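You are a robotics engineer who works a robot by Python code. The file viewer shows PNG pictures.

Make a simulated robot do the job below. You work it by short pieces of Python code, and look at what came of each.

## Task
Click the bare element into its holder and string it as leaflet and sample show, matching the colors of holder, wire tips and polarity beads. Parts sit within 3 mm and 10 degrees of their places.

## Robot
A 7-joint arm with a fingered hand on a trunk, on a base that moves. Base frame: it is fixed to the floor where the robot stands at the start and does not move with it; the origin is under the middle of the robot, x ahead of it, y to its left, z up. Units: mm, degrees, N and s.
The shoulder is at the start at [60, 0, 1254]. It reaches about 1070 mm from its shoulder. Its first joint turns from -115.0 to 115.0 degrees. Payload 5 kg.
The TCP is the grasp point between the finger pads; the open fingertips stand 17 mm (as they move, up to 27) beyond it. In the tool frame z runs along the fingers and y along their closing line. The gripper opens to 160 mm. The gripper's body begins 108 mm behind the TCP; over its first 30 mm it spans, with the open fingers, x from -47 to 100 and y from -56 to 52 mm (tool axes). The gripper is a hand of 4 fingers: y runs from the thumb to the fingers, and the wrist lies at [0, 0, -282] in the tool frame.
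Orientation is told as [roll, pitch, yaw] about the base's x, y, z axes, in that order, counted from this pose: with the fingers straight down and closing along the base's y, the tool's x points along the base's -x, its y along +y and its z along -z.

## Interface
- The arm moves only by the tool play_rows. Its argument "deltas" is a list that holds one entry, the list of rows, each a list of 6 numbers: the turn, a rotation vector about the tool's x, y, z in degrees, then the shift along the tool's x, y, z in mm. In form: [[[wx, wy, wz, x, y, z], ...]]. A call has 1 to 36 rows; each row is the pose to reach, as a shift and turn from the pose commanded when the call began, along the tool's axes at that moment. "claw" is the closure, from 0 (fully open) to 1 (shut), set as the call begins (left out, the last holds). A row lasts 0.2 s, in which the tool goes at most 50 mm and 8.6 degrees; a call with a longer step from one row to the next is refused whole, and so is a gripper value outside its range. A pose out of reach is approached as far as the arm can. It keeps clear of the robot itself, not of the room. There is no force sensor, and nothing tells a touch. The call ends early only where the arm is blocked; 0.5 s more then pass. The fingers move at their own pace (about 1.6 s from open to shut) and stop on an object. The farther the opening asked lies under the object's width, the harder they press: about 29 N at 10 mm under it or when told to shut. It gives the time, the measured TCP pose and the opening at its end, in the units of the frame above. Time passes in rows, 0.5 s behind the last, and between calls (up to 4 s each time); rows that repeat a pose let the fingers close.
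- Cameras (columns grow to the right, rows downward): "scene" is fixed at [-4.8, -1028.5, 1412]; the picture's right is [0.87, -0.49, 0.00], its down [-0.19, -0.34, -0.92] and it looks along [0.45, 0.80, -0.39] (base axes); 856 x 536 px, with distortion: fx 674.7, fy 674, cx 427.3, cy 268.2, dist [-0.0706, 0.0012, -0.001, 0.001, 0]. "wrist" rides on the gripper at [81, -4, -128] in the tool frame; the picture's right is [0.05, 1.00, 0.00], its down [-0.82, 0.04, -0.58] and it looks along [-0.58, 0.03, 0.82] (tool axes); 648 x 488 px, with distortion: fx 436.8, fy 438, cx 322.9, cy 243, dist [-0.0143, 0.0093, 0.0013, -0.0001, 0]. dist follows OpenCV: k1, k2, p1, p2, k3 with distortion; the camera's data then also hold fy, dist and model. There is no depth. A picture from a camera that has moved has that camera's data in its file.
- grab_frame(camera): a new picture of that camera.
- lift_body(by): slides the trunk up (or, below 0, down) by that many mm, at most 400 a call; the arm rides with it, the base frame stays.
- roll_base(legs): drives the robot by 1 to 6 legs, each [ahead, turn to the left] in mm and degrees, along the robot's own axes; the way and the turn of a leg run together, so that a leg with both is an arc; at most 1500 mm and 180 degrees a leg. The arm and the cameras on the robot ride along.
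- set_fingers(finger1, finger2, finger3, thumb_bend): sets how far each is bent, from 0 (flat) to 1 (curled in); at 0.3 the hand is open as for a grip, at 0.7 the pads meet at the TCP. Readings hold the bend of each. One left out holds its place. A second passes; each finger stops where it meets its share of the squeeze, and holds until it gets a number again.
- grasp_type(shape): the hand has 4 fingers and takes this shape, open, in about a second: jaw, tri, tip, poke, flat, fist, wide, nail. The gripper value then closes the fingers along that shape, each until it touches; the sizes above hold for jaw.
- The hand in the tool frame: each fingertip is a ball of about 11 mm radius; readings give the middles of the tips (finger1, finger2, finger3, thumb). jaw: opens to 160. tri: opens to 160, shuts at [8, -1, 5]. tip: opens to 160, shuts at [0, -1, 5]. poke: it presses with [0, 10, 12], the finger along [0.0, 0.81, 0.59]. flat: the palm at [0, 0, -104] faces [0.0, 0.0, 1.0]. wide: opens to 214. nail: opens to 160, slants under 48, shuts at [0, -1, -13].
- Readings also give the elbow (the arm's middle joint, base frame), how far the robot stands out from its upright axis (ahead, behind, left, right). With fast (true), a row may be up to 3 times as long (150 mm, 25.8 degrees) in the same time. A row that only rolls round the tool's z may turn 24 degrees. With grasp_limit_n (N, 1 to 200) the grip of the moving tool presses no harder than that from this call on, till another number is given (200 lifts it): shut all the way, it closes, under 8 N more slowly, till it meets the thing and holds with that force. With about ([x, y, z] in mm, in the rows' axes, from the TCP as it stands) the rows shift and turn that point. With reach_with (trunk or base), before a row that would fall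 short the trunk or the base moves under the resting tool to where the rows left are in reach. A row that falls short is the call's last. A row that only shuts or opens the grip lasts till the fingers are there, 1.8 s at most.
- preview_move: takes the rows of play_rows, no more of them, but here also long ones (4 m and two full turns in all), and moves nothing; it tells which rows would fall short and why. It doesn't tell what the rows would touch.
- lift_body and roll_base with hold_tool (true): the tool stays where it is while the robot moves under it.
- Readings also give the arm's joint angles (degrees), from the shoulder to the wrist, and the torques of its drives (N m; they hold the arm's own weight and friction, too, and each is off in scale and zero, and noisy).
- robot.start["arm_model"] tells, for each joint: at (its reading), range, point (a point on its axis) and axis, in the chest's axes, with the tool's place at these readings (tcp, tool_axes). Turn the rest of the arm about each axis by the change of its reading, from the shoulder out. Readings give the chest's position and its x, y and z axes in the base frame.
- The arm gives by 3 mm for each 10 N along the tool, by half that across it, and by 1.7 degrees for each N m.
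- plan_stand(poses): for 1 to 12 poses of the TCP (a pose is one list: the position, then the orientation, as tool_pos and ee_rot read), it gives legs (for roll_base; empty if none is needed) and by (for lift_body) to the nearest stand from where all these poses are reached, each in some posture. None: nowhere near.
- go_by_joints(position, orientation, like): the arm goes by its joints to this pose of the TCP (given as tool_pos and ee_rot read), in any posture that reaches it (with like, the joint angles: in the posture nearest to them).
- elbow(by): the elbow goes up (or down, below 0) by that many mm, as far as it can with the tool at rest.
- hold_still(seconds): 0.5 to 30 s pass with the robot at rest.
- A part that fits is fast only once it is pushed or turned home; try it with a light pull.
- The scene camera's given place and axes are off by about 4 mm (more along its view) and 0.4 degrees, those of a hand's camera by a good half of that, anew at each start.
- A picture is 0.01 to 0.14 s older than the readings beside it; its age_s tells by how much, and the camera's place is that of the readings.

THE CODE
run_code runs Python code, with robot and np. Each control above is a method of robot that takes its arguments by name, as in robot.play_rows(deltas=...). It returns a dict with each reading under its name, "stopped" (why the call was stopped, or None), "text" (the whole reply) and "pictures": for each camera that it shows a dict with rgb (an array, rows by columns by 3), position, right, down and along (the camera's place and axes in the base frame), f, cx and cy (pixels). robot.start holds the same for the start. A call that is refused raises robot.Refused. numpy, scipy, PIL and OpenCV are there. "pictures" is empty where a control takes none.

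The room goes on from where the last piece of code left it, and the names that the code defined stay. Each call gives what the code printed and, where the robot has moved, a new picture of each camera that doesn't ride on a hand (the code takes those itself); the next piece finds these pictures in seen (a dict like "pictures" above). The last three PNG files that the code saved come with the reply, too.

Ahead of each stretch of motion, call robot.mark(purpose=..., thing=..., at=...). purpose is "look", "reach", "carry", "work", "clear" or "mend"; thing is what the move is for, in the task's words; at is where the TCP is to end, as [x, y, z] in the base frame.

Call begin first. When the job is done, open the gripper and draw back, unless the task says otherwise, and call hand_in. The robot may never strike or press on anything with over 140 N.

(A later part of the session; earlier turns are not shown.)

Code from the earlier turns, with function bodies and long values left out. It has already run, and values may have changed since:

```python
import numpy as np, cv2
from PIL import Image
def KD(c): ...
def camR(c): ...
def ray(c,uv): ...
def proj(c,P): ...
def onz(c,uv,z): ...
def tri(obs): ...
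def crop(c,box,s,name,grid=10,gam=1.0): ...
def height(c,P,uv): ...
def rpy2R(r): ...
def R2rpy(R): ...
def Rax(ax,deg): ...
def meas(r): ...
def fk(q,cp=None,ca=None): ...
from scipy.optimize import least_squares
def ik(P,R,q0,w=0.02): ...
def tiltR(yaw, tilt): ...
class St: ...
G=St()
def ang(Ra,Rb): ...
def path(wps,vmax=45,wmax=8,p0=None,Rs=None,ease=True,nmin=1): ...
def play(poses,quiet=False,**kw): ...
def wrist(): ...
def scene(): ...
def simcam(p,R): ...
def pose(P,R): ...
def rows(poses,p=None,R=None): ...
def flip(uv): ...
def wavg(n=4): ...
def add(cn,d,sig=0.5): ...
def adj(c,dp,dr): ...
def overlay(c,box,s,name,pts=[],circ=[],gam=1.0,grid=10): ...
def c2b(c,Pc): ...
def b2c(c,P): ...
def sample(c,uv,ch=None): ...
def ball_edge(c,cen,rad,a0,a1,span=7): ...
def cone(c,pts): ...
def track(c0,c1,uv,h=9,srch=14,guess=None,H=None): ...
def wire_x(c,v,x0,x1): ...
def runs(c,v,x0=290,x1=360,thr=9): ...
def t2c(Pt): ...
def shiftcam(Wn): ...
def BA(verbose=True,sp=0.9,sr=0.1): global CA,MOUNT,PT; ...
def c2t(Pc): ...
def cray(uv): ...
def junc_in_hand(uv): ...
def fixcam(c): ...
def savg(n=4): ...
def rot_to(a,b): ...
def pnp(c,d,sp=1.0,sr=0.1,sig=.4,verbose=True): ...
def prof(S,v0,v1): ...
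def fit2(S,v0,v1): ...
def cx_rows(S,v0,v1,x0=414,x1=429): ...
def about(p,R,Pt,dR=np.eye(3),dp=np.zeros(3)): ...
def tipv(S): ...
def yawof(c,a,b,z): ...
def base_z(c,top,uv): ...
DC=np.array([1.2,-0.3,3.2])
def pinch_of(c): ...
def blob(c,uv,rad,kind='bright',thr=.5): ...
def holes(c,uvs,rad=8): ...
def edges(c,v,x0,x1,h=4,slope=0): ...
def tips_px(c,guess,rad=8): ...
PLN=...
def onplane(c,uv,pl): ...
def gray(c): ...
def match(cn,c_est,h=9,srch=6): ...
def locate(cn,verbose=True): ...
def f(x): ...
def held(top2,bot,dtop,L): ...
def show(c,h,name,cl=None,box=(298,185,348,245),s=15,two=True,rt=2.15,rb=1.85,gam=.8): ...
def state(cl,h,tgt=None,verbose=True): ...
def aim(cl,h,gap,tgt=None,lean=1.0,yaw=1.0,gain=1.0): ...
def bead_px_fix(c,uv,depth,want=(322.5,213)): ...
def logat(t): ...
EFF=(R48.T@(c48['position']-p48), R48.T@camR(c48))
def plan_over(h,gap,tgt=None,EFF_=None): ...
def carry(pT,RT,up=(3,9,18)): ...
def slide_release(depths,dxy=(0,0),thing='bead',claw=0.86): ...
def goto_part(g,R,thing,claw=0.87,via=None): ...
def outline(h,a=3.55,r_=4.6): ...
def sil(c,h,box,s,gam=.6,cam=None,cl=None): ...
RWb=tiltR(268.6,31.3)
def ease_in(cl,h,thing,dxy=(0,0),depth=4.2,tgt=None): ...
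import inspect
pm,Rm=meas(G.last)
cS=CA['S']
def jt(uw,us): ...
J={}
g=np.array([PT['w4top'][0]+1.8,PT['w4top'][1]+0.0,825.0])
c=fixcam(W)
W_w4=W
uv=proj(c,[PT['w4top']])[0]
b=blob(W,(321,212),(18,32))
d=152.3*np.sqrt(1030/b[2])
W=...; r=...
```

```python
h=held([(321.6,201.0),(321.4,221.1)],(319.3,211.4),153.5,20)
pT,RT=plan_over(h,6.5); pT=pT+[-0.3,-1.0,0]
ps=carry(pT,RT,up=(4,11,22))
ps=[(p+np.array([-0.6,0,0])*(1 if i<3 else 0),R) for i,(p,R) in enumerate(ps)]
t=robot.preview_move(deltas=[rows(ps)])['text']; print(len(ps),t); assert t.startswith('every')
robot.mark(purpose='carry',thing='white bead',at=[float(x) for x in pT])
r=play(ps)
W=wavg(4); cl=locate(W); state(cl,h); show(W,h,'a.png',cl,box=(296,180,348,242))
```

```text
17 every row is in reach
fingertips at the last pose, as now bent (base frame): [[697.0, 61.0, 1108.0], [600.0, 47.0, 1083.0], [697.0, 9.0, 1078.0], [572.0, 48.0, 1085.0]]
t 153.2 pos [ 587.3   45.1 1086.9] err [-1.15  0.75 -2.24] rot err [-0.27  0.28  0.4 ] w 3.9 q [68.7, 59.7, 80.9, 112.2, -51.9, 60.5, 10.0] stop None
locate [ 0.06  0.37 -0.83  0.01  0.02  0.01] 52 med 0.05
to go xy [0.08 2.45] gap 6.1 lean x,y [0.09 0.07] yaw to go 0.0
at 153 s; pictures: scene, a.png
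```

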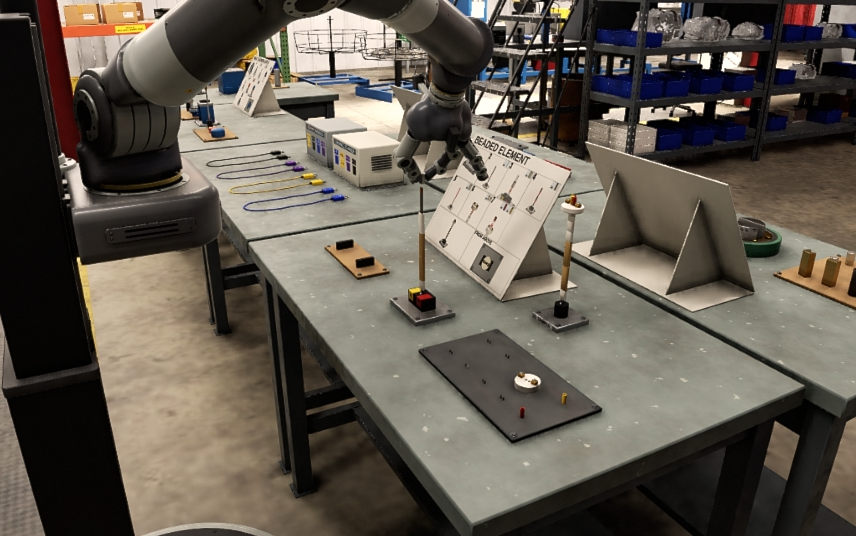

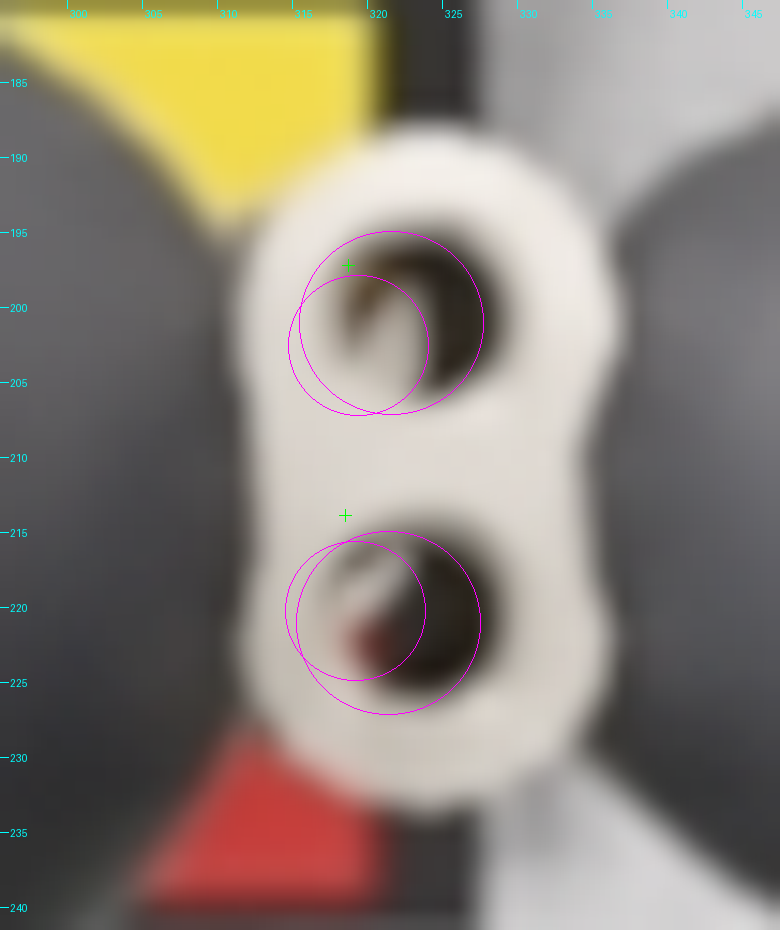

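```python
h=held([(323.7,200.4),(323.2,220.4)],(319.0,210.9),153.5,20)
state(cl,h); show(W,h,'b.png',cl,box=(296,180,348,242),s=12,gam=.6)
p,R=aim(cl,h,2.4,gain=.7,lean=.85)
print(p-G.p,ang(R,G.R))
r=play(path([(p,R)],nmin=2))
W=wavg(4); cl=locate(W); state(cl,h); show(W,h,'a.png',cl,box=(296,180,348,242))
```

```text
to go xy [0.19 2.25] gap 6.1 lean x,y [2.4  0.09] yaw to go 0.9
[-0.49  1.56 -3.7 ] 2.2225418647582083
t 154.1 pos [ 587.1   45.2 1083.7] err [-0.86 -0.71 -1.75] rot err [ 0.13  0.26 -0.13] w 3.9 q [69.5, 60.1, 81.1, 113.6, -52.3, 58.1, 10.0] stop None
locate [ 0.    0.67 -1.05 -0.02 -0.01  0.06] 49 med 0.05
to go xy [0.22 0.15] gap 2.8 lean x,y [ 0.55 -0.28] yaw to go 0.4
at 154 s; pictures: scene, b.png, a.png
```

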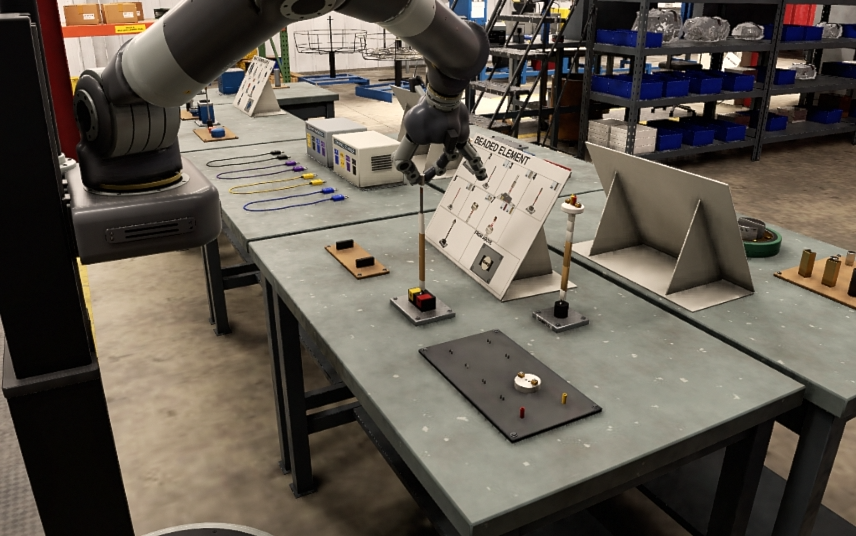

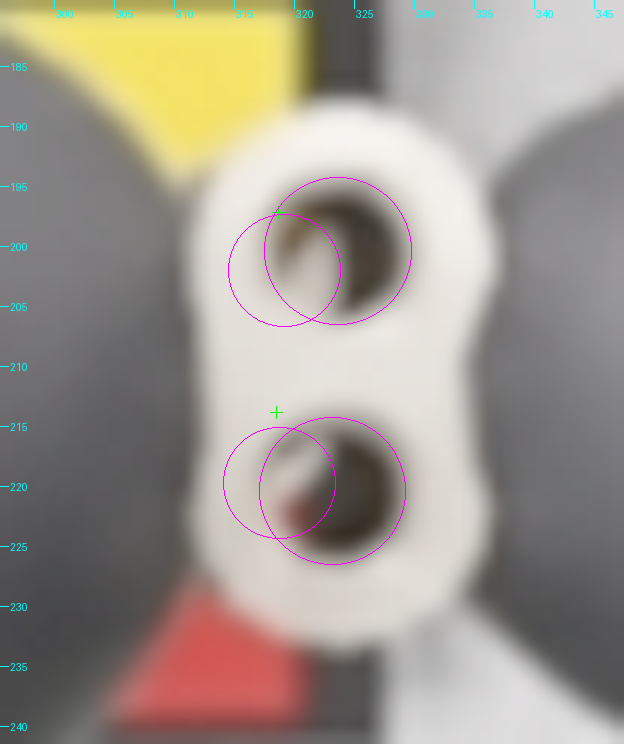

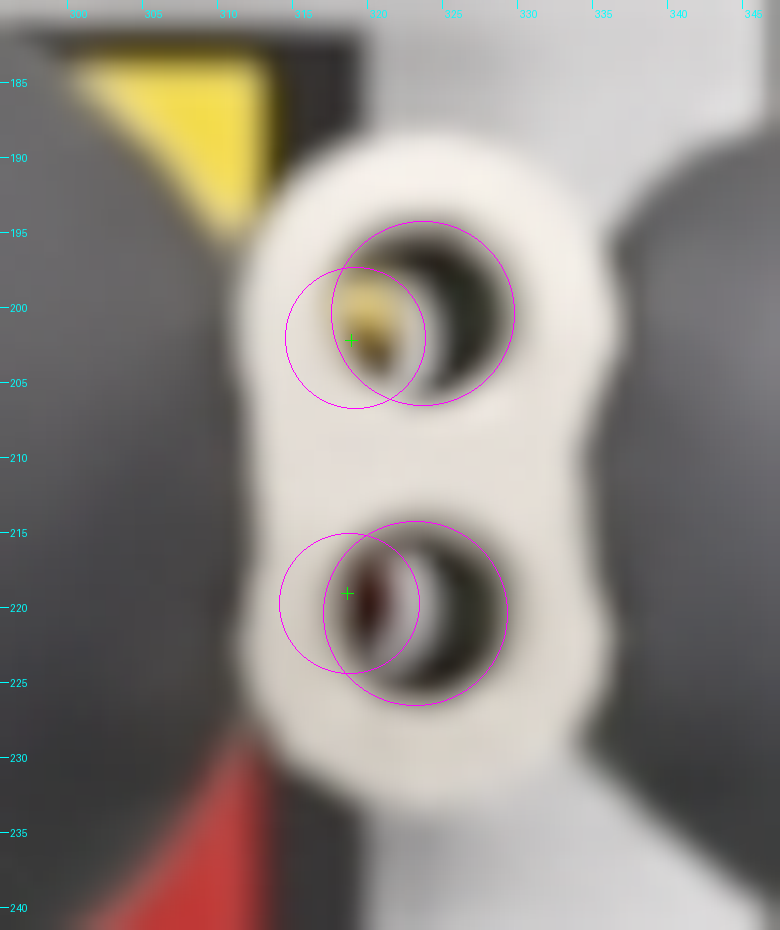

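```python
h=held([(323.7,200.6),(323.3,220.6)],(320.0,211.0),153.5,20); state(cl,h)
ok,W,cl=ease_in(cl,h,'white bead',dxy=(-0.2,0.1),depth=4.2)
show(W,h,'b.png',cl,box=(296,180,348,242),s=10)
if ok:
    Wb,S=slide_release((4,10,15,19),(-0.2,0),'white bead',claw=0.72); print(tipv(S))
```

```text
to go xy [-0.17  0.2 ] gap 2.8 lean x,y [-0.55 -0.34] yaw to go 0.1
t 155.0 pos [ 586.8   45.5 1077.1] err [-0.96 -0.51 -1.36] rot err [ 0.13  0.26 -0.13] w 3.9 q [69.2, 60.4, 80.3, 113.8, -52.5, 57.2, 10.3] stop None
torque change [-0.24 -0.01 -0.2   0.49 -0.03 -0.1   0.05]
locate [ 1.31  0.21 -1.21  0.02  0.02 -0.03] 49 med 0.05
to go xy [-0.11 -0.76] gap -3.8 lean x,y [-0.52 -0.35] yaw to go 0.1
entered True
t 156.3 pos [ 587.6   45.7 1059.3] err [ 0.04 -0.31 -0.16] rot err [-0.17  0.09 -0.14] w 2.7 q [68.5, 61.7, 78.7, 114.3, -54.1, 55.4, 11.3] stop None
[-0.16, -11.4, 11.97, -4.59, 0.75, -0.09, 0.1]
t 158.1 pos [ 587.7   45.6 1058.9] err [ 0.14 -0.41 -0.56] rot err [-0.17  0.09 -0.14] w 45.8 q [68.5, 61.7, 78.7, 114.3, -54.1, 55.4, 11.3] stop None
locate [ 1.36  0.67 -2.04  0.03 -0.04  0.01] 48 med 0.05
tips expected [323.66 201.55 323.29 221.3 ]
(np.float64(189.01280227596018), np.float64(420.58890469416787))
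at 158 s; pictures: scene, b.png, a.png
```

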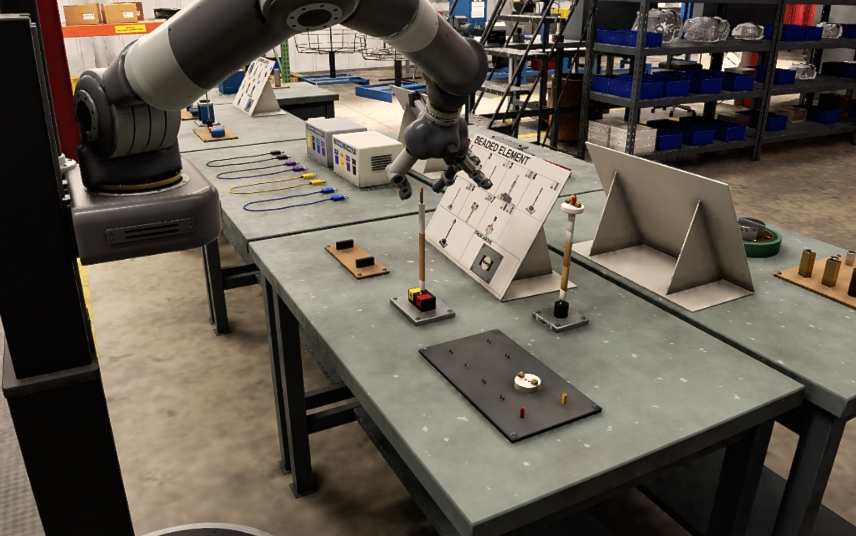

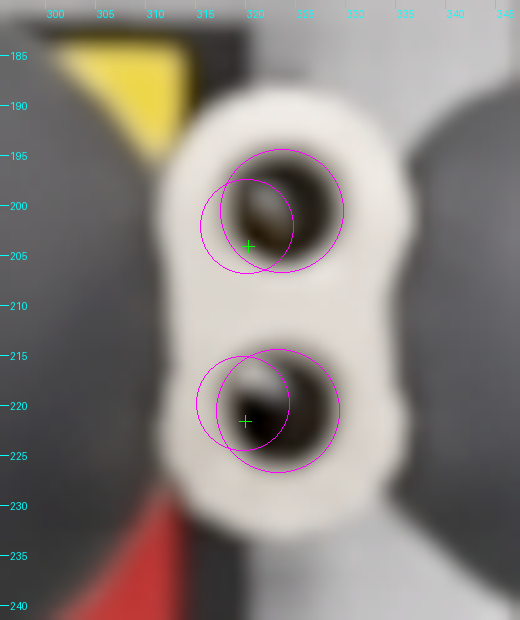

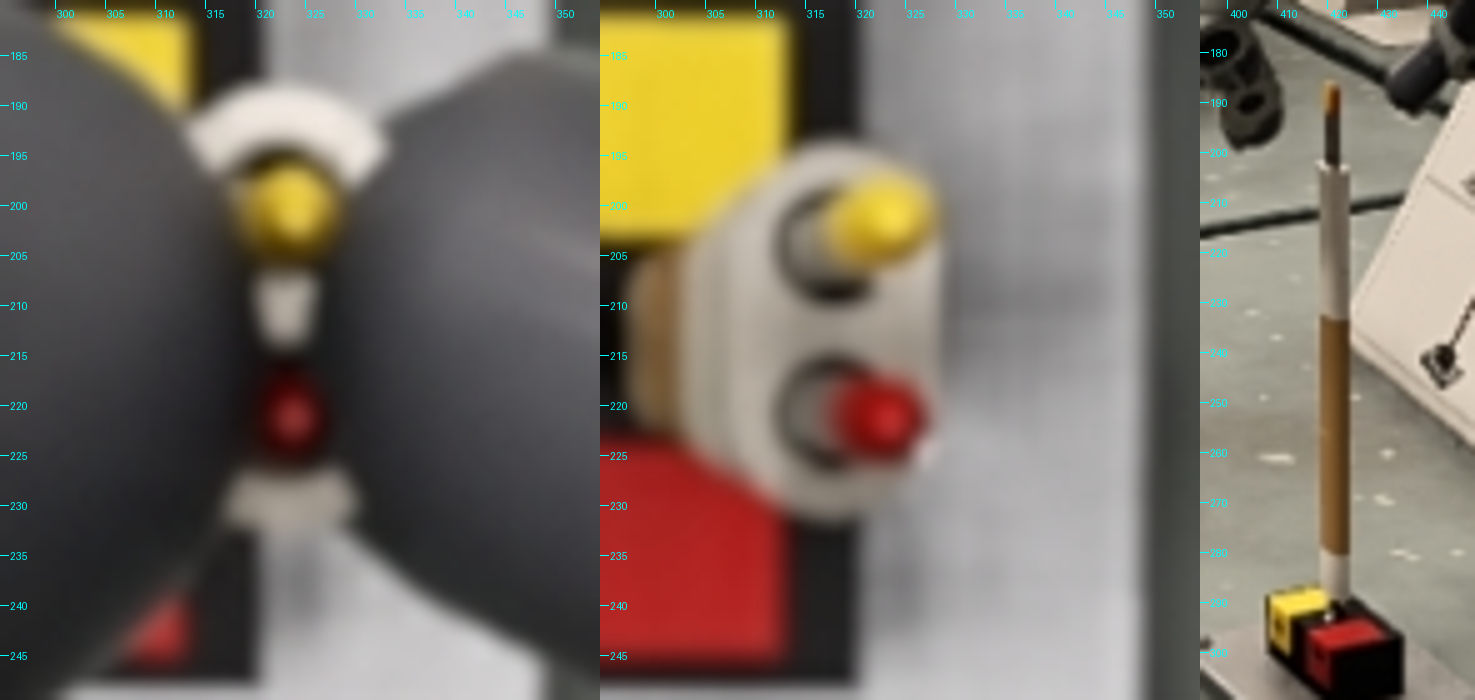

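```python
crop(W_w4,(395,110,560,260),6,'a.png',grid=10,gam=.8)
S=savg(10)
A=np.array(crop(S,(505,360,580,425),12,None,grid=5,gam=.7)); B=np.array(crop(S,(550,180,595,245),12,None,grid=5,gam=.7))
Image.fromarray(np.hstack([A,B])).save('b.png')
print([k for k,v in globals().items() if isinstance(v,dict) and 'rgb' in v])
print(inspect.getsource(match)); print(PLN, DC, MOUNT, EFF)
```

```text
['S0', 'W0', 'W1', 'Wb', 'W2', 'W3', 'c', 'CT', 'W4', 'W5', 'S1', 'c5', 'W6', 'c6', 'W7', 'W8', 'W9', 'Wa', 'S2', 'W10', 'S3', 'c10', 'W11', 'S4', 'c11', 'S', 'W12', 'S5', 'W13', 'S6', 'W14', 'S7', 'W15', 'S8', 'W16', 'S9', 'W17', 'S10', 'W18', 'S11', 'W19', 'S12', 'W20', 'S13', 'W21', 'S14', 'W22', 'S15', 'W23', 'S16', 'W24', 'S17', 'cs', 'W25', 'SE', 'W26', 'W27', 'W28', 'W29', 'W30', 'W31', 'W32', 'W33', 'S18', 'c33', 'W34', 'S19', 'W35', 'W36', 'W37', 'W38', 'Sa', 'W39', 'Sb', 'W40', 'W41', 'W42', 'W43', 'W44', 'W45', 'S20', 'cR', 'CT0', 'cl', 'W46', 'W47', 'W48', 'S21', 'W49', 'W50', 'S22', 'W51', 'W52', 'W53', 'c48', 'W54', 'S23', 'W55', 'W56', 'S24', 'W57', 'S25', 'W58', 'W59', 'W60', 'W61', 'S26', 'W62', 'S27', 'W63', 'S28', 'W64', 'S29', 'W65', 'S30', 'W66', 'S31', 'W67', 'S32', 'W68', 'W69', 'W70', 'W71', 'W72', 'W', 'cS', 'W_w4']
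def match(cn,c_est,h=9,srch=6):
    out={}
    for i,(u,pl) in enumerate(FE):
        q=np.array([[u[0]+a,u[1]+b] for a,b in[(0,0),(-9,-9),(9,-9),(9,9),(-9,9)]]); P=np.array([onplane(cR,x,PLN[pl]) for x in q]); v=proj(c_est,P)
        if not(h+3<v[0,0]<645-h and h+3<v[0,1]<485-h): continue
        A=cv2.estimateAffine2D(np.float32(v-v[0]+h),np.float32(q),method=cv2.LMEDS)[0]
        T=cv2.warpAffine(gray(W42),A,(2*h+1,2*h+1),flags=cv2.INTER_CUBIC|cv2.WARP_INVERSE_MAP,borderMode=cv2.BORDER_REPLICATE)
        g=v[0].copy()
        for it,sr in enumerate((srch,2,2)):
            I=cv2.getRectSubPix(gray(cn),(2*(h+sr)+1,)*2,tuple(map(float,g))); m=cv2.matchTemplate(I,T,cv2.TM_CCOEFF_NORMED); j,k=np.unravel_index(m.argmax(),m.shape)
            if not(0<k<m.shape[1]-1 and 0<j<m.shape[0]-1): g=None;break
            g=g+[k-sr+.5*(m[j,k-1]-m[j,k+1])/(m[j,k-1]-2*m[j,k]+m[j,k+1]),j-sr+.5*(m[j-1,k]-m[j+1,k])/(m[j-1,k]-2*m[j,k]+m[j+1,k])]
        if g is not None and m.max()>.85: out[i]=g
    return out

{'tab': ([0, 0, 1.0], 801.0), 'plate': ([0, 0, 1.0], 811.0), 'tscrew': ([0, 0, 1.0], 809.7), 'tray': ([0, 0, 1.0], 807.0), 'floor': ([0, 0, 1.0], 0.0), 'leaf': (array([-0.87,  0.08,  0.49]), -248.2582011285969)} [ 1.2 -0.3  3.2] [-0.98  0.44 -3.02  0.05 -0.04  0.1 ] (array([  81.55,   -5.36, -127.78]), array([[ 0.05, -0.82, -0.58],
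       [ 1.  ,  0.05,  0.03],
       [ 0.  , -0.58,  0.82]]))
at 158 s; pictures: a.png, b.png
```

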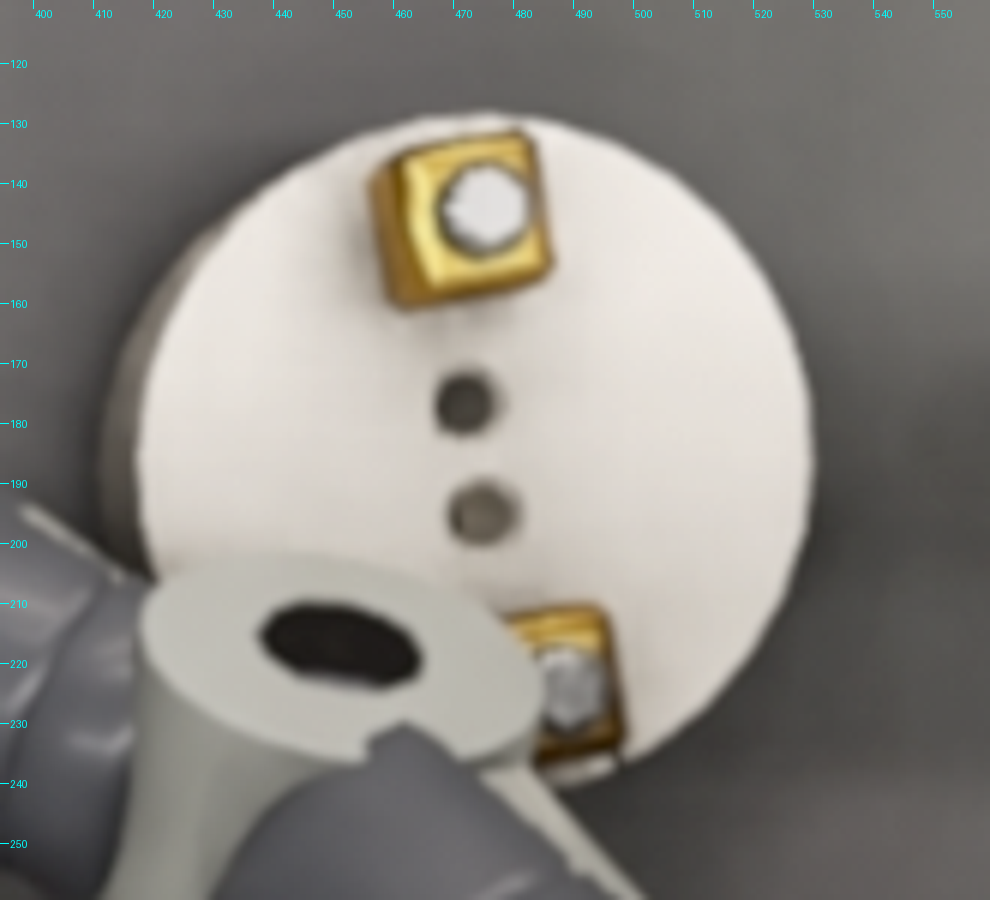

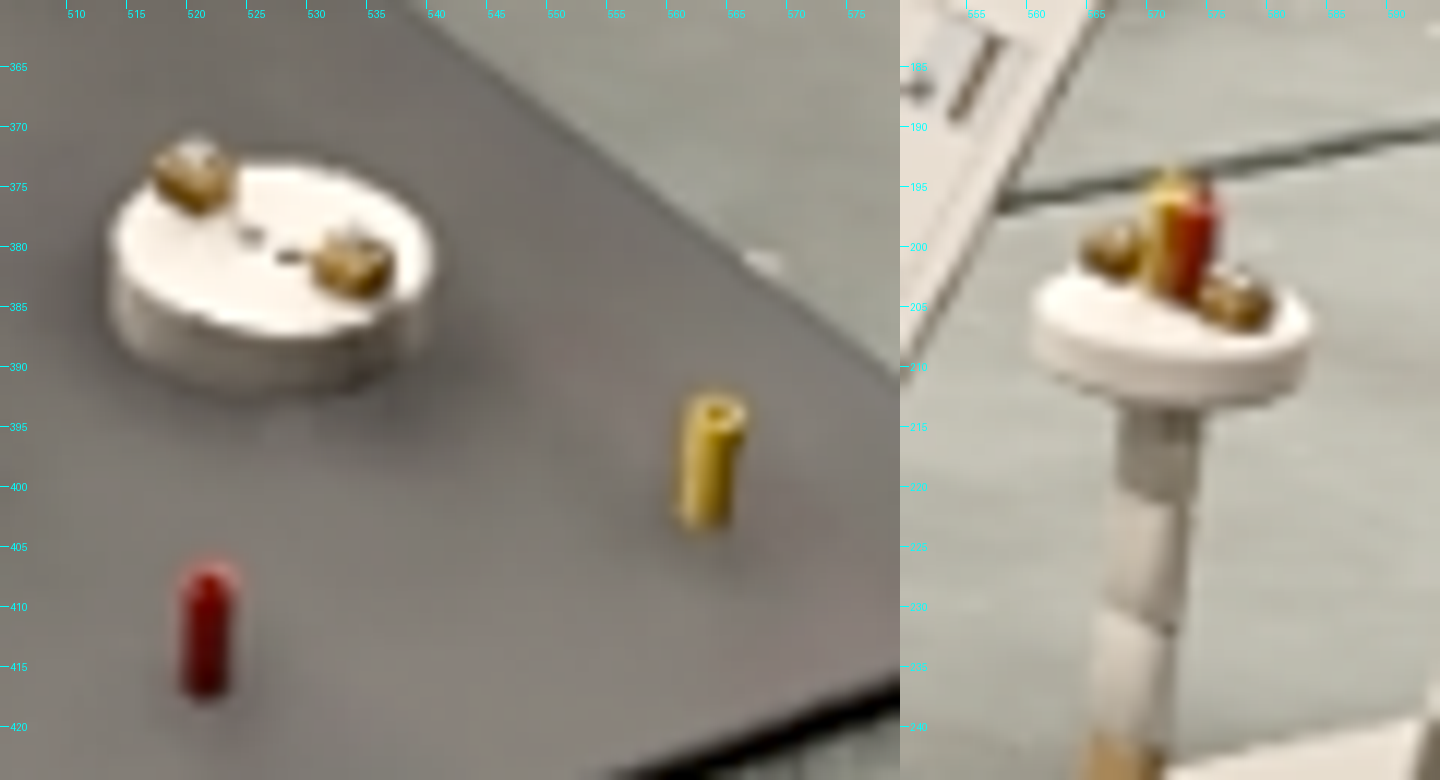

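```python
c=fixcam(W_w4)
def rim_pts(c,ctr,rad,angs,w=5):
    from scipy.ndimage import map_coordinates
    g=c['rgb'].astype(float).mean(2); out=[]
    for a in angs:
        d=np.array([np.cos(np.radians(a)),np.sin(np.radians(a))]); rr=np.arange(rad-w,rad+w,.1); P=np.array(ctr)+rr[:,None]*d
        v=map_coordinates(g,[P[:,1],P[:,0]],order=3); gr=np.gradient(v); k=gr.argmin(); out.append(P[k])
    return np.array(out)
U=rim_pts(W_w4,(473.7,184.5),56,list(range(-75,55,6))+list(range(162,250,6)),w=3.5)
for z in (816,817,818,819,820):
    P=np.array([onz(c,u,z) for u in U])[:,:2]
    s=least_squares(lambda x:np.linalg.norm(P-x[:2],axis=1)-x[2],[595,-294,21],loss='cauchy',f_scale=.1)
    a,b=onz(c,(472.2,176.7),z),onz(c,(475.0,195.2),z)
    print(z,s.x,np.abs(s.fun).mean(),a,b,np.linalg.norm(a-b),np.degrees(np.arctan2(-(a-b)[0],(a-b)[1])))
for z in (826,827,828,829):
    a,b=onz(c,(319.6,200.8),z),onz(c,(318.7,220.9),z); print(z,np.linalg.norm(a-b),(a+b)/2,np.degrees(np.arctan2(-(a-b)[0],(a-b)[1])))
print(height(CA['S'],np.array([594.4,-294.3,0]),(527.1,380.0)))
print(onz(c,(411,186),807),onz(c,(417.6,186),818))
```

```text
816 [ 595.08 -294.14   21.73] 0.03632064616540299 [ 594.32 -290.49  816.  ] [ 595.64 -297.49  816.  ] 7.130804259491152 10.707827438591599
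817 [ 594.71 -294.21   21.6 ] 0.03610128149500081 [ 593.95 -290.58  817.  ] [ 595.27 -297.55  817.  ] 7.088034097421747 10.707827438592492
818 [ 594.35 -294.28   21.47] 0.03588193252637374 [ 593.59 -290.68  818.  ] [ 594.9 -297.6  818. ] 7.045263935352355 10.707827438591494
819 [ 593.98 -294.36   21.34] 0.03566259938120606 [ 593.23 -290.77  819.  ] [ 594.53 -297.65  819.  ] 7.002493773282949 10.707827438592396
820 [ 593.62 -294.43   21.21] 0.03544328217668309 [ 592.87 -290.87  820.  ] [ 594.16 -297.71  820.  ] 6.959723611213579 10.707827438592306
826 7.168098875440021 [ 535.86 -304.56  826.  ] -1.7376487608663114
827 7.122361734424572 [ 535.85 -304.57  827.  ] -1.7376487608672095
828 7.076624593409063 [ 535.84 -304.58  828.  ] -1.737648760867213
829 7.030887452393551 [ 535.83 -304.59  829.  ] -1.7376487608662907
(np.float64(399.75), np.float64(188.43447530688374))
[ 572.86 -293.79  807.  ] [ 572.93 -294.54  818.  ]
at 158 s; pictures: none, as the robot has not moved
```

```python
PT['disc']=np.array([594.9,-294.2,817.5])
RD0=tiltR(268.6+12.2,12)
pD=np.array([594.9,-294.2,807+48.])
ps=path([(G.p+[0,-35,-3],G.R),(np.array([593,-250,960.]),RD0),(pD+[0,0,25],RD0),(pD,RD0)],vmax=42)
t=robot.preview_move(deltas=[rows(ps)])['text']; print(len(ps),t); assert t.startswith('every')
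robot.mark(purpose='reach',thing='disc',at=[594.9,-294.2,812.])
r=robot.grasp_type(shape='nail'); print(r['fingertips'],r['grip_width'],r['tool_pos'])
r=play(ps,claw=0.70,grasp_limit_n=8); print(r['fingertips'],r['bend'])
W=wavg(4); W_d0=W; S=savg(8)
Image.fromarray((255*(W['rgb']/255.)**.7).astype(np.uint8)).resize((1296,976),Image.BICUBIC).save('a.png')
crop(S,(470,300,600,410),9,'b.png',grid=10,gam=.6)
```

```text
12 every row is in reach
fingertips at the last pose, as now bent (base frame): [[710.0, -244.0, 873.0], [626.0, -286.0, 848.0], [719.0, -302.0, 859.0], [559.0, -299.0, 850.0]]
[[29.9, 123.2, -12.9], [-0.7, 88.8, 7.4], [-29.6, 120.9, -11.6], [0.1, -90.1, 4.6]] 159.2 [587.6, 45.6, 1059.0]
t 162.2 pos [ 593.8 -293.5  855.7] err [-1.1  0.7  0.7] rot err [ 0.12  0.42 -0.02] w 48.4 q [67.4, 75.4, 55.0, 82.2, -73.4, 70.7, -33.4] stop None
[[29.7, 121.8, -12.0], [0.3, 34.9, -11.6], [-29.7, 124.7, -15.5], [0.1, -37.2, -13.9]] [0.04, 0.62, 0.01, 0.45]
at 162 s; pictures: scene, a.png, b.png
```

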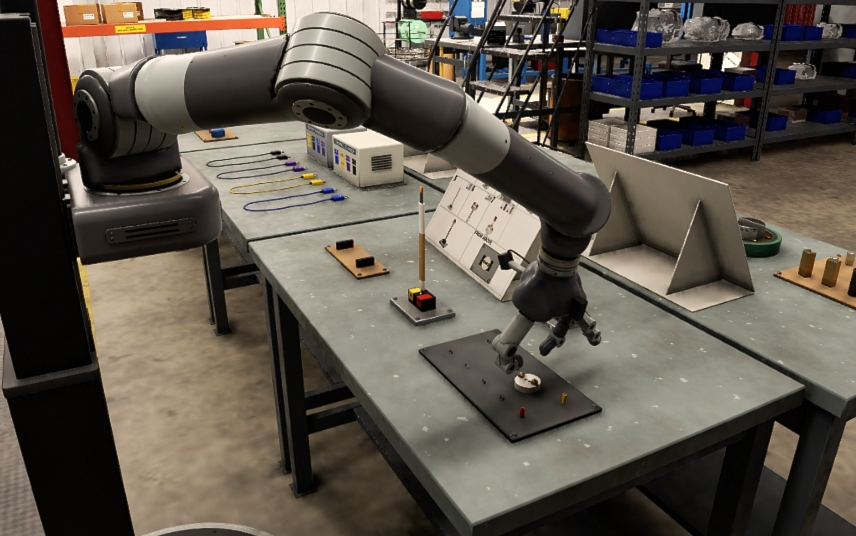

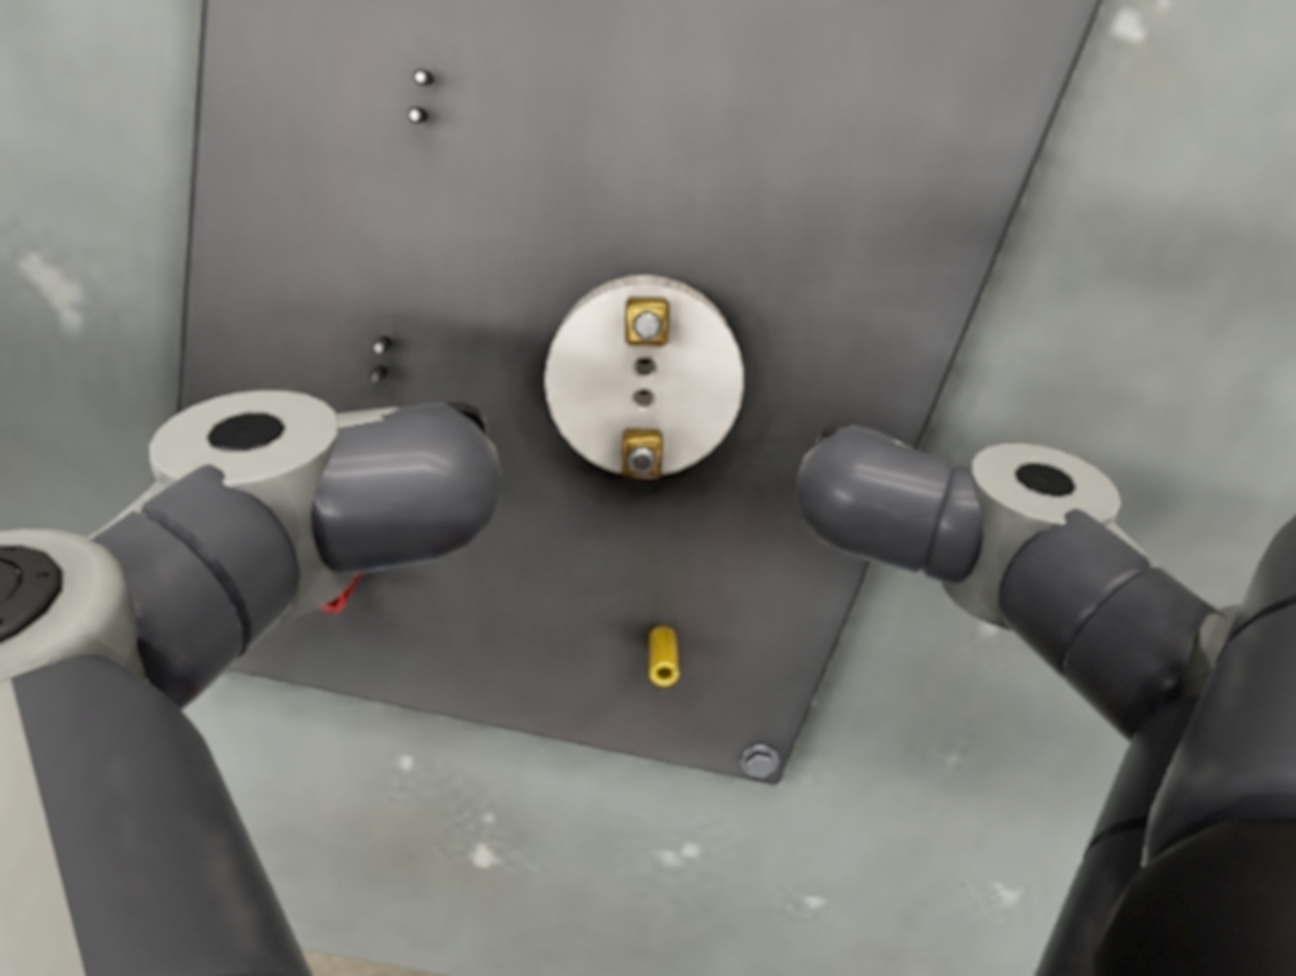

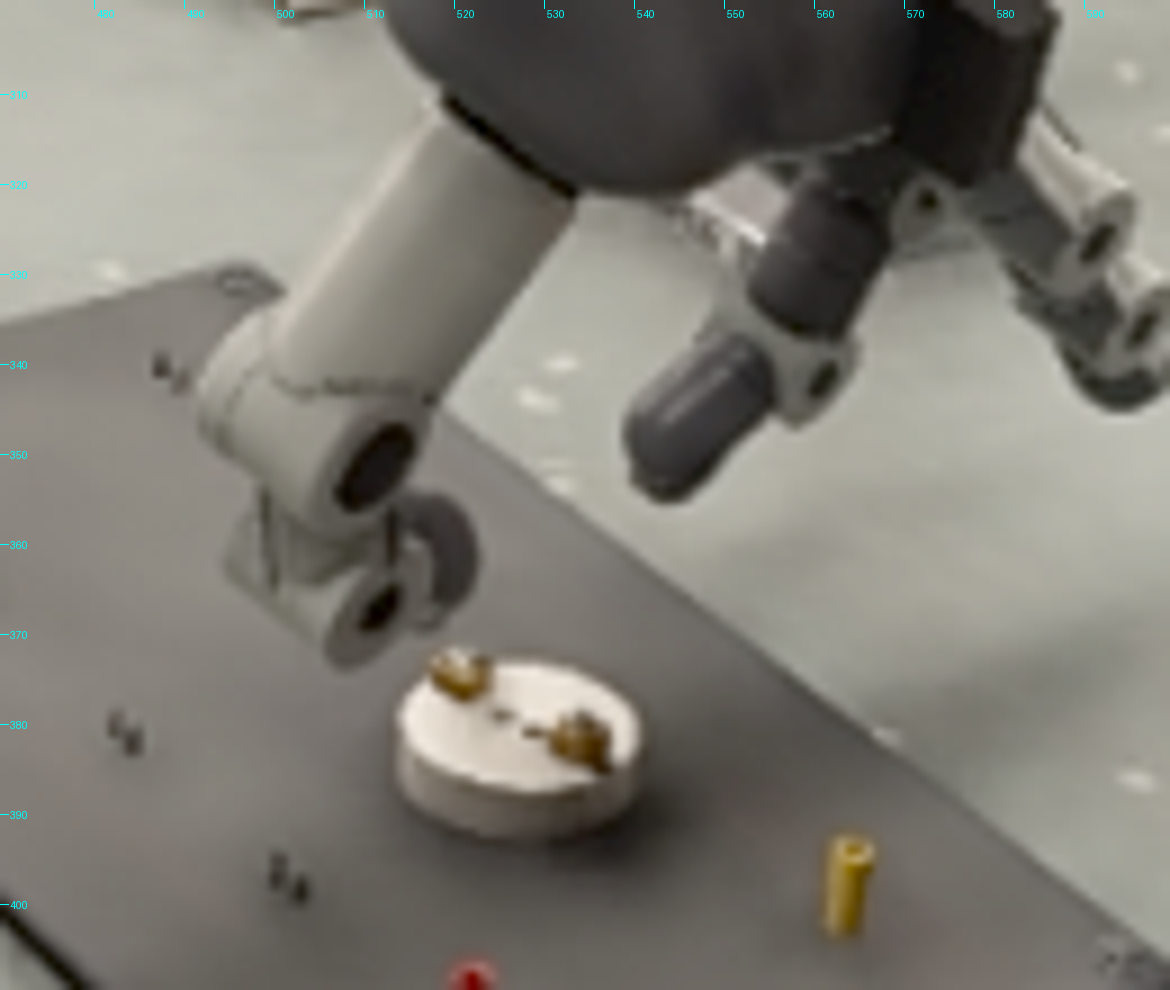

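```python
W=wavg(12); W_d0=W
A=np.array(crop(W,(170,185,260,295),8,None,grid=10,gam=.55)); B=np.array(crop(W,(390,185,480,295),8,None,grid=10,gam=.55))
Image.fromarray(np.hstack([A,B])).save('a.png')
pm,Rm=meas(G.last); c=fixcam(W)
ft=np.array(G.last['fingertips']); print(proj(c,[pm+Rm@t for t in ft]),[b2c(c,pm+Rm@t) for t in ft])
print(proj(cS,[pm+Rm@t for t in ft]))
S=savg(16)
A=np.array(crop(S,(490,345,530,380),20,None,grid=5,gam=.55)); B=np.array(crop(S,(532,328,567,363),20,None,grid=5,gam=.55))
Image.fromarray(np.hstack([A,B])).save('b.png')
for n,uw,us in [('fDIP',(522.5,239.7),(561,341.3)),('tDIP',(123,215.7),(511.3,367))]:
    print(n,*jt(uw,us))
```

```text
[[732.23 171.64]
 [427.95 239.94]
 [653.15 321.27]
 [208.3  236.26]] [array([123.17, -21.57, 130.64]), array([ 34.95,  -1.03, 145.19]), array([123.21,  28.99, 162.15]), array([-37.06,  -2.19, 141.15])]
[[564.54 322.4 ]
 [543.65 347.92]
 [592.56 339.04]
 [513.5  361.47]]
fDIP [ 57.51 -26.55  12.09] [ 0.08 -0.6  -0.9  -1.4 ]
tDIP [-58.58 -22.83  12.67] [ 0.05 -0.56 -0.72 -1.29]
at 162 s; pictures: a.png, b.png
```

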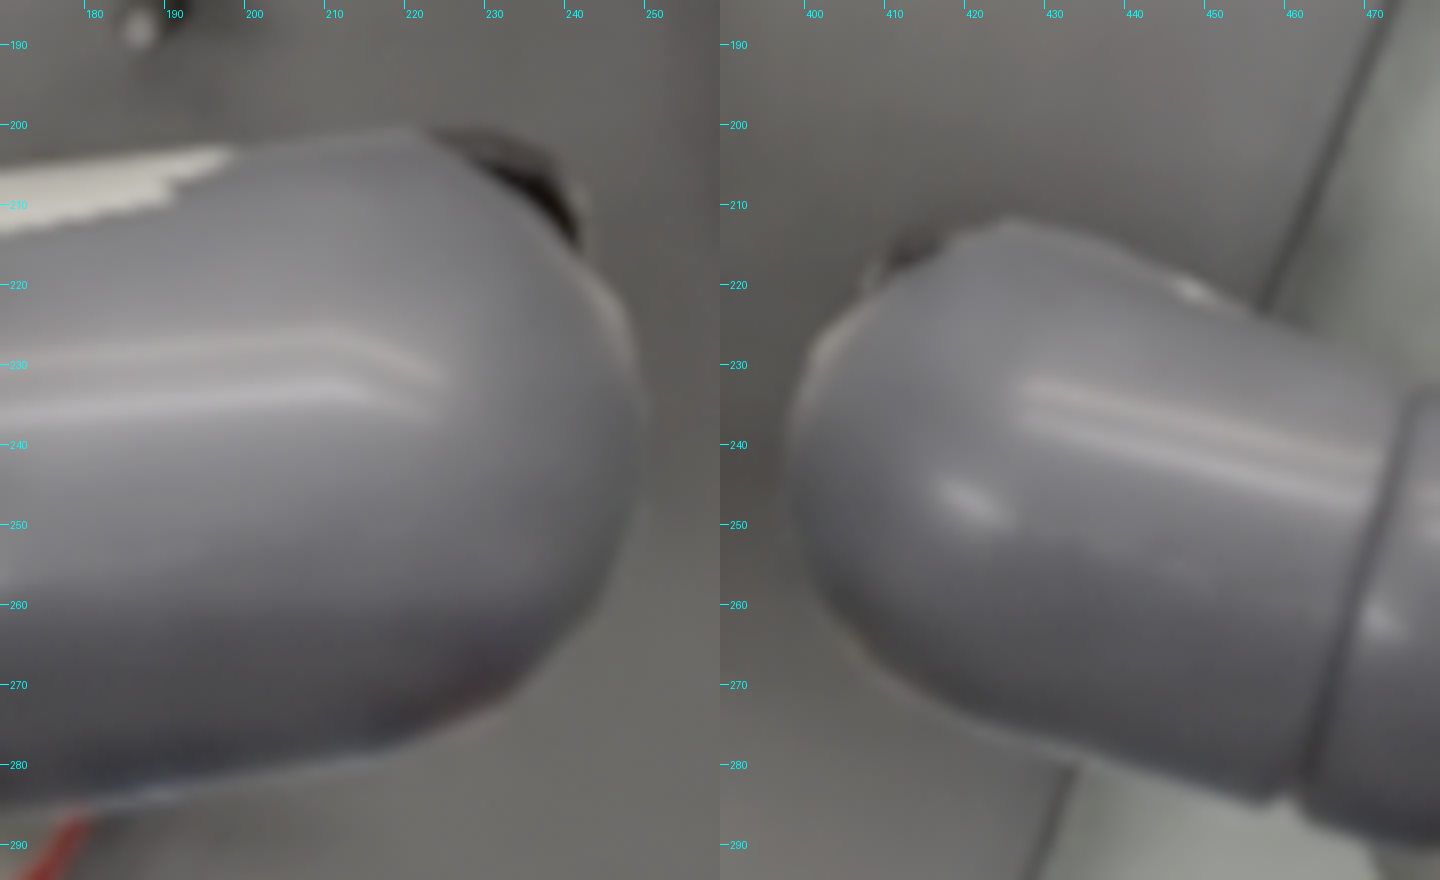

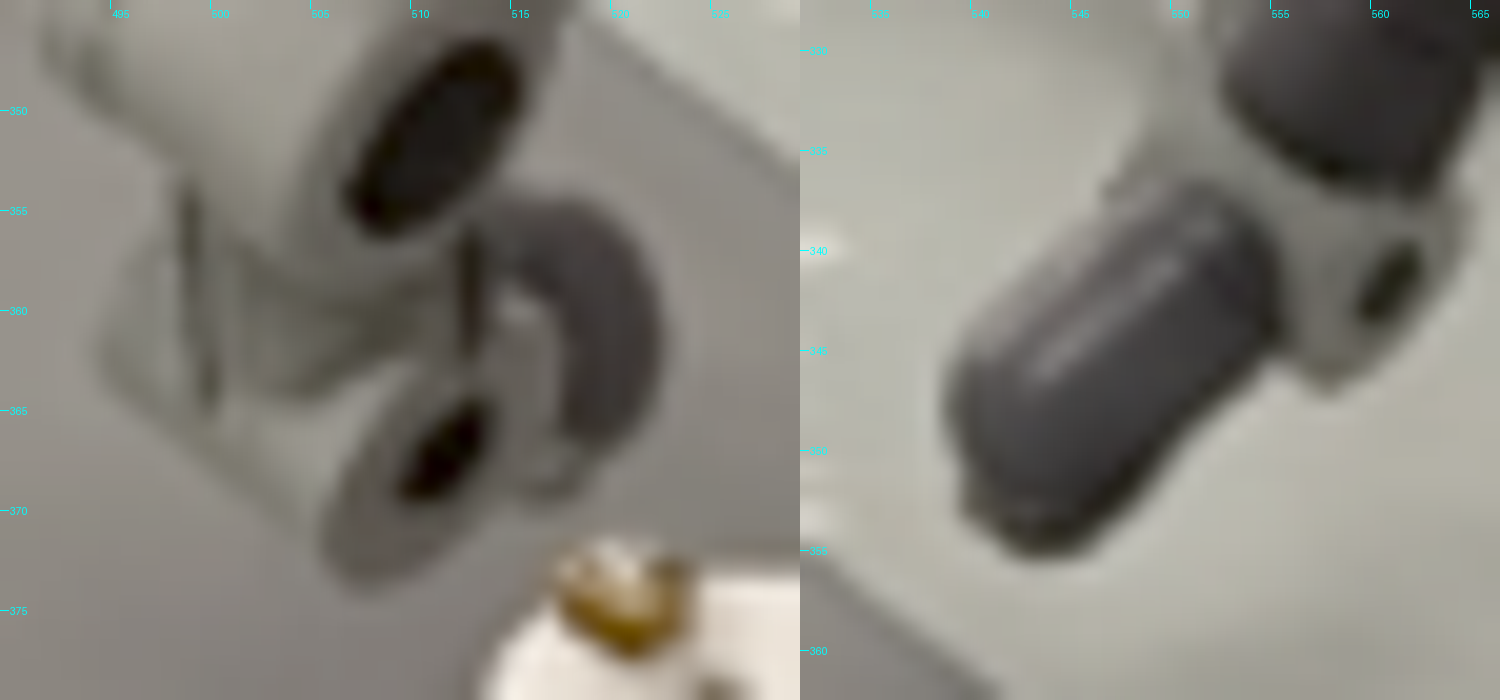

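```python
def ecirc(c,P,n,r,angs,w=3.0,sign=-1):
    # edge points near the projected circle (centre P, normal n, radius r)
    from scipy.ndimage import map_coordinates
    g=c['rgb'].astype(float).mean(2); n=np.array(n,float); a=np.cross([0,1,0],n); a/=np.linalg.norm(a); b=np.cross(n,a); out=[]
    u0=proj(c,[P])[0]
    for t in np.radians(angs):
        u=proj(c,[P+r*(np.cos(t)*a+np.sin(t)*b)])[0]; d=(u-u0)/np.linalg.norm(u-u0); rr=np.arange(-w,w,.05); Q=u+rr[:,None]*d
        v=map_coordinates(g,[Q[:,1],Q[:,0]],order=3); out.append(Q[(sign*np.gradient(v)).argmax()])
    return np.array(out)
c=fixcam(W_d0)
hA=blob(W_d0,(322.3,183),(7,6),'dark',.55)[0]; hB=blob(W_d0,(321.6,198.6),(7,6),'dark',.55)[0]; print(hA,hB)
U2=ecirc(c,PT['disc'],[0,0,1],21.5,list(range(170,262,5))+list(range(-58,20,5)),w=4)
for z in (816,817,818,819,820):
    P=np.array([onz(c,u,z) for u in U2])[:,:2]
    s=least_squares(lambda x:np.linalg.norm(P-x[:2],axis=1)-x[2],[595,-294,21],loss='cauchy',f_scale=.1)
    a,b=onz(c,hA,z),onz(c,hB,z)
    print(z,s.x,np.abs(s.fun).mean().round(3),(a+b)/2,np.linalg.norm(a-b).round(2),np.degrees(np.arctan2(-(a-b)[0],(a-b)[1])).round(1))
overlay(W_d0,(262,128,382,248),8,'a.png',pts=list(U2)+[hA,hB],circ=[],grid=10,gam=.9)
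# pins and tray screw seen in both pictures
```

```text
[321.95 182.52] [321.29 198.33]
816 [ 594.04 -295.58   21.67] 0.044 [ 593.89 -295.08  816.  ] 7.14 11.1
817 [ 593.97 -295.3    21.55] 0.044 [ 593.82 -294.8   817.  ] 7.1 11.1
818 [ 593.9  -295.01   21.43] 0.043 [ 593.75 -294.52  818.  ] 7.06 11.1
819 [ 593.82 -294.73   21.32] 0.043 [ 593.68 -294.24  819.  ] 7.03 11.1
820 [ 593.75 -294.44   21.2 ] 0.043 [ 593.6  -293.95  820.  ] 6.99 11.1
at 162 s; pictures: a.png
```

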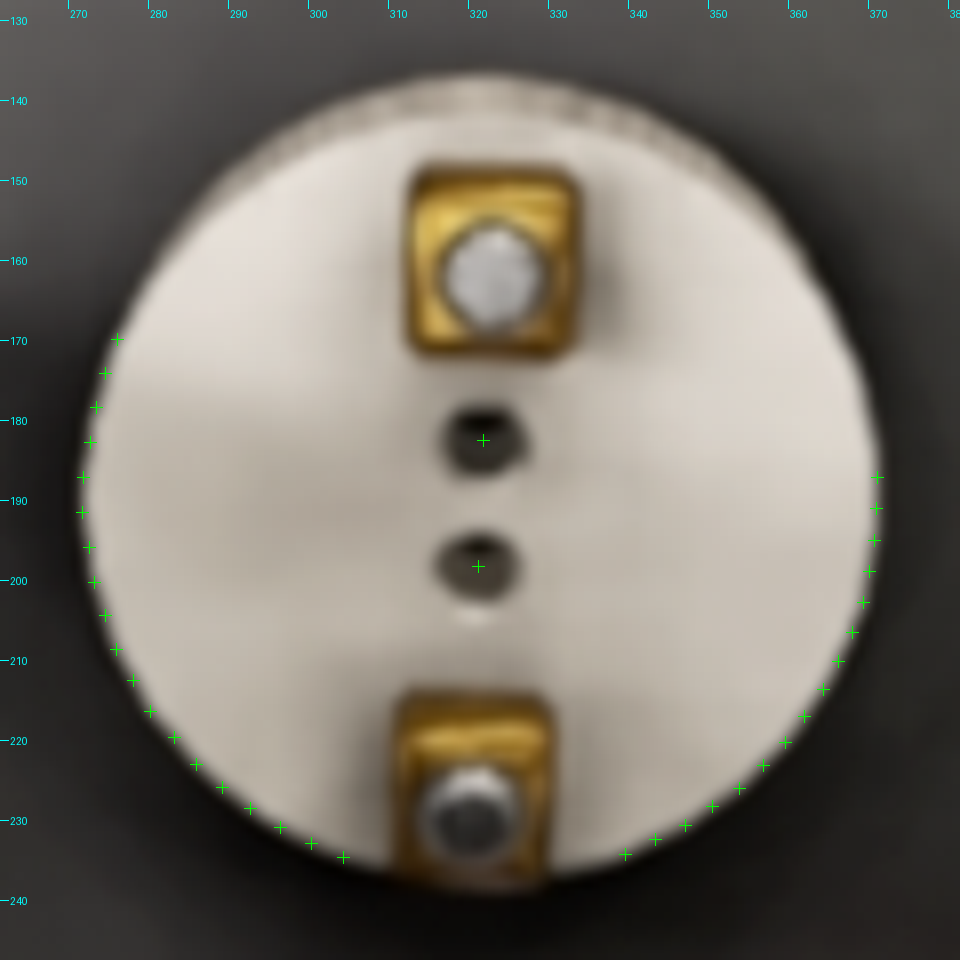

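```python
PT['disc']=np.array([593.8,-294.5,819.4]); RDISC=21.25
RD=tiltR(281.1,0); NP=np.array([0,-1.1,1.0])
g=np.array([594.4,-294.5,815.0])
ps=path([(g+[0,0,16]-RD@NP,RD),(g-RD@NP,RD)],vmax=25,wmax=7)
t=robot.preview_move(deltas=[rows(ps)])['text']; print(len(ps),t); assert t.startswith('every')
robot.mark(purpose='reach',thing='disc',at=[float(x) for x in g-RD@NP])
r=play(ps); print(r['fingertips'])
W=wavg(8); W_d1=W; c=fixcam(W)
def fitdisc(c,P0,n0=(0,0,1),angs=None,fixn=True,w=3.5):
    angs=list(range(195,255,4))+list(range(-55,-5,4)) if angs is None else angs
    P=np.array(P0,float); n=np.array(n0,float)
    for it in range(2):
        U=ecirc(c,P,n,RDISC,angs,w=w if it==0 else 1.5); O=np.array([ray(c,u)[1] for u in U]); o=ray(c,U[0])[0]
        def f(x):
            Q=o+O*(((x[:3]-o)@n)/(O@n))[:,None]; return np.linalg.norm(Q-x[:3],axis=1)-RDISC
        s=least_squares(f,P,loss='cauchy',f_scale=.08); P=s.x
    return P,U,np.abs(s.fun).mean()
crop(W,(230,130,420,290),6,'a.png',grid=10,gam=.8)
print(proj(c,[PT['disc']]))
```

```text
4 every row is in reach
fingertips at the last pose, as now bent (base frame): [[708.0, -241.0, 827.0], [629.0, -287.0, 827.0], [723.0, -299.0, 830.0], [558.0, -301.0, 829.0]]
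t 163.6 pos [ 593.5 -293.   816.6] err [-1.98  1.29  0.6 ] rot err [0.04 0.31 0.  ] w 48.4 q [63.6, 73.1, 49.1, 89.9, -83.9, 58.7, -14.4] stop None
[[30.1, 124.4, -14.4], [0.3, 34.9, -11.6], [-29.7, 124.7, -15.5], [0.1, -37.2, -13.9]]
[[322.72 229.75]]
at 164 s; pictures: scene, a.png
```

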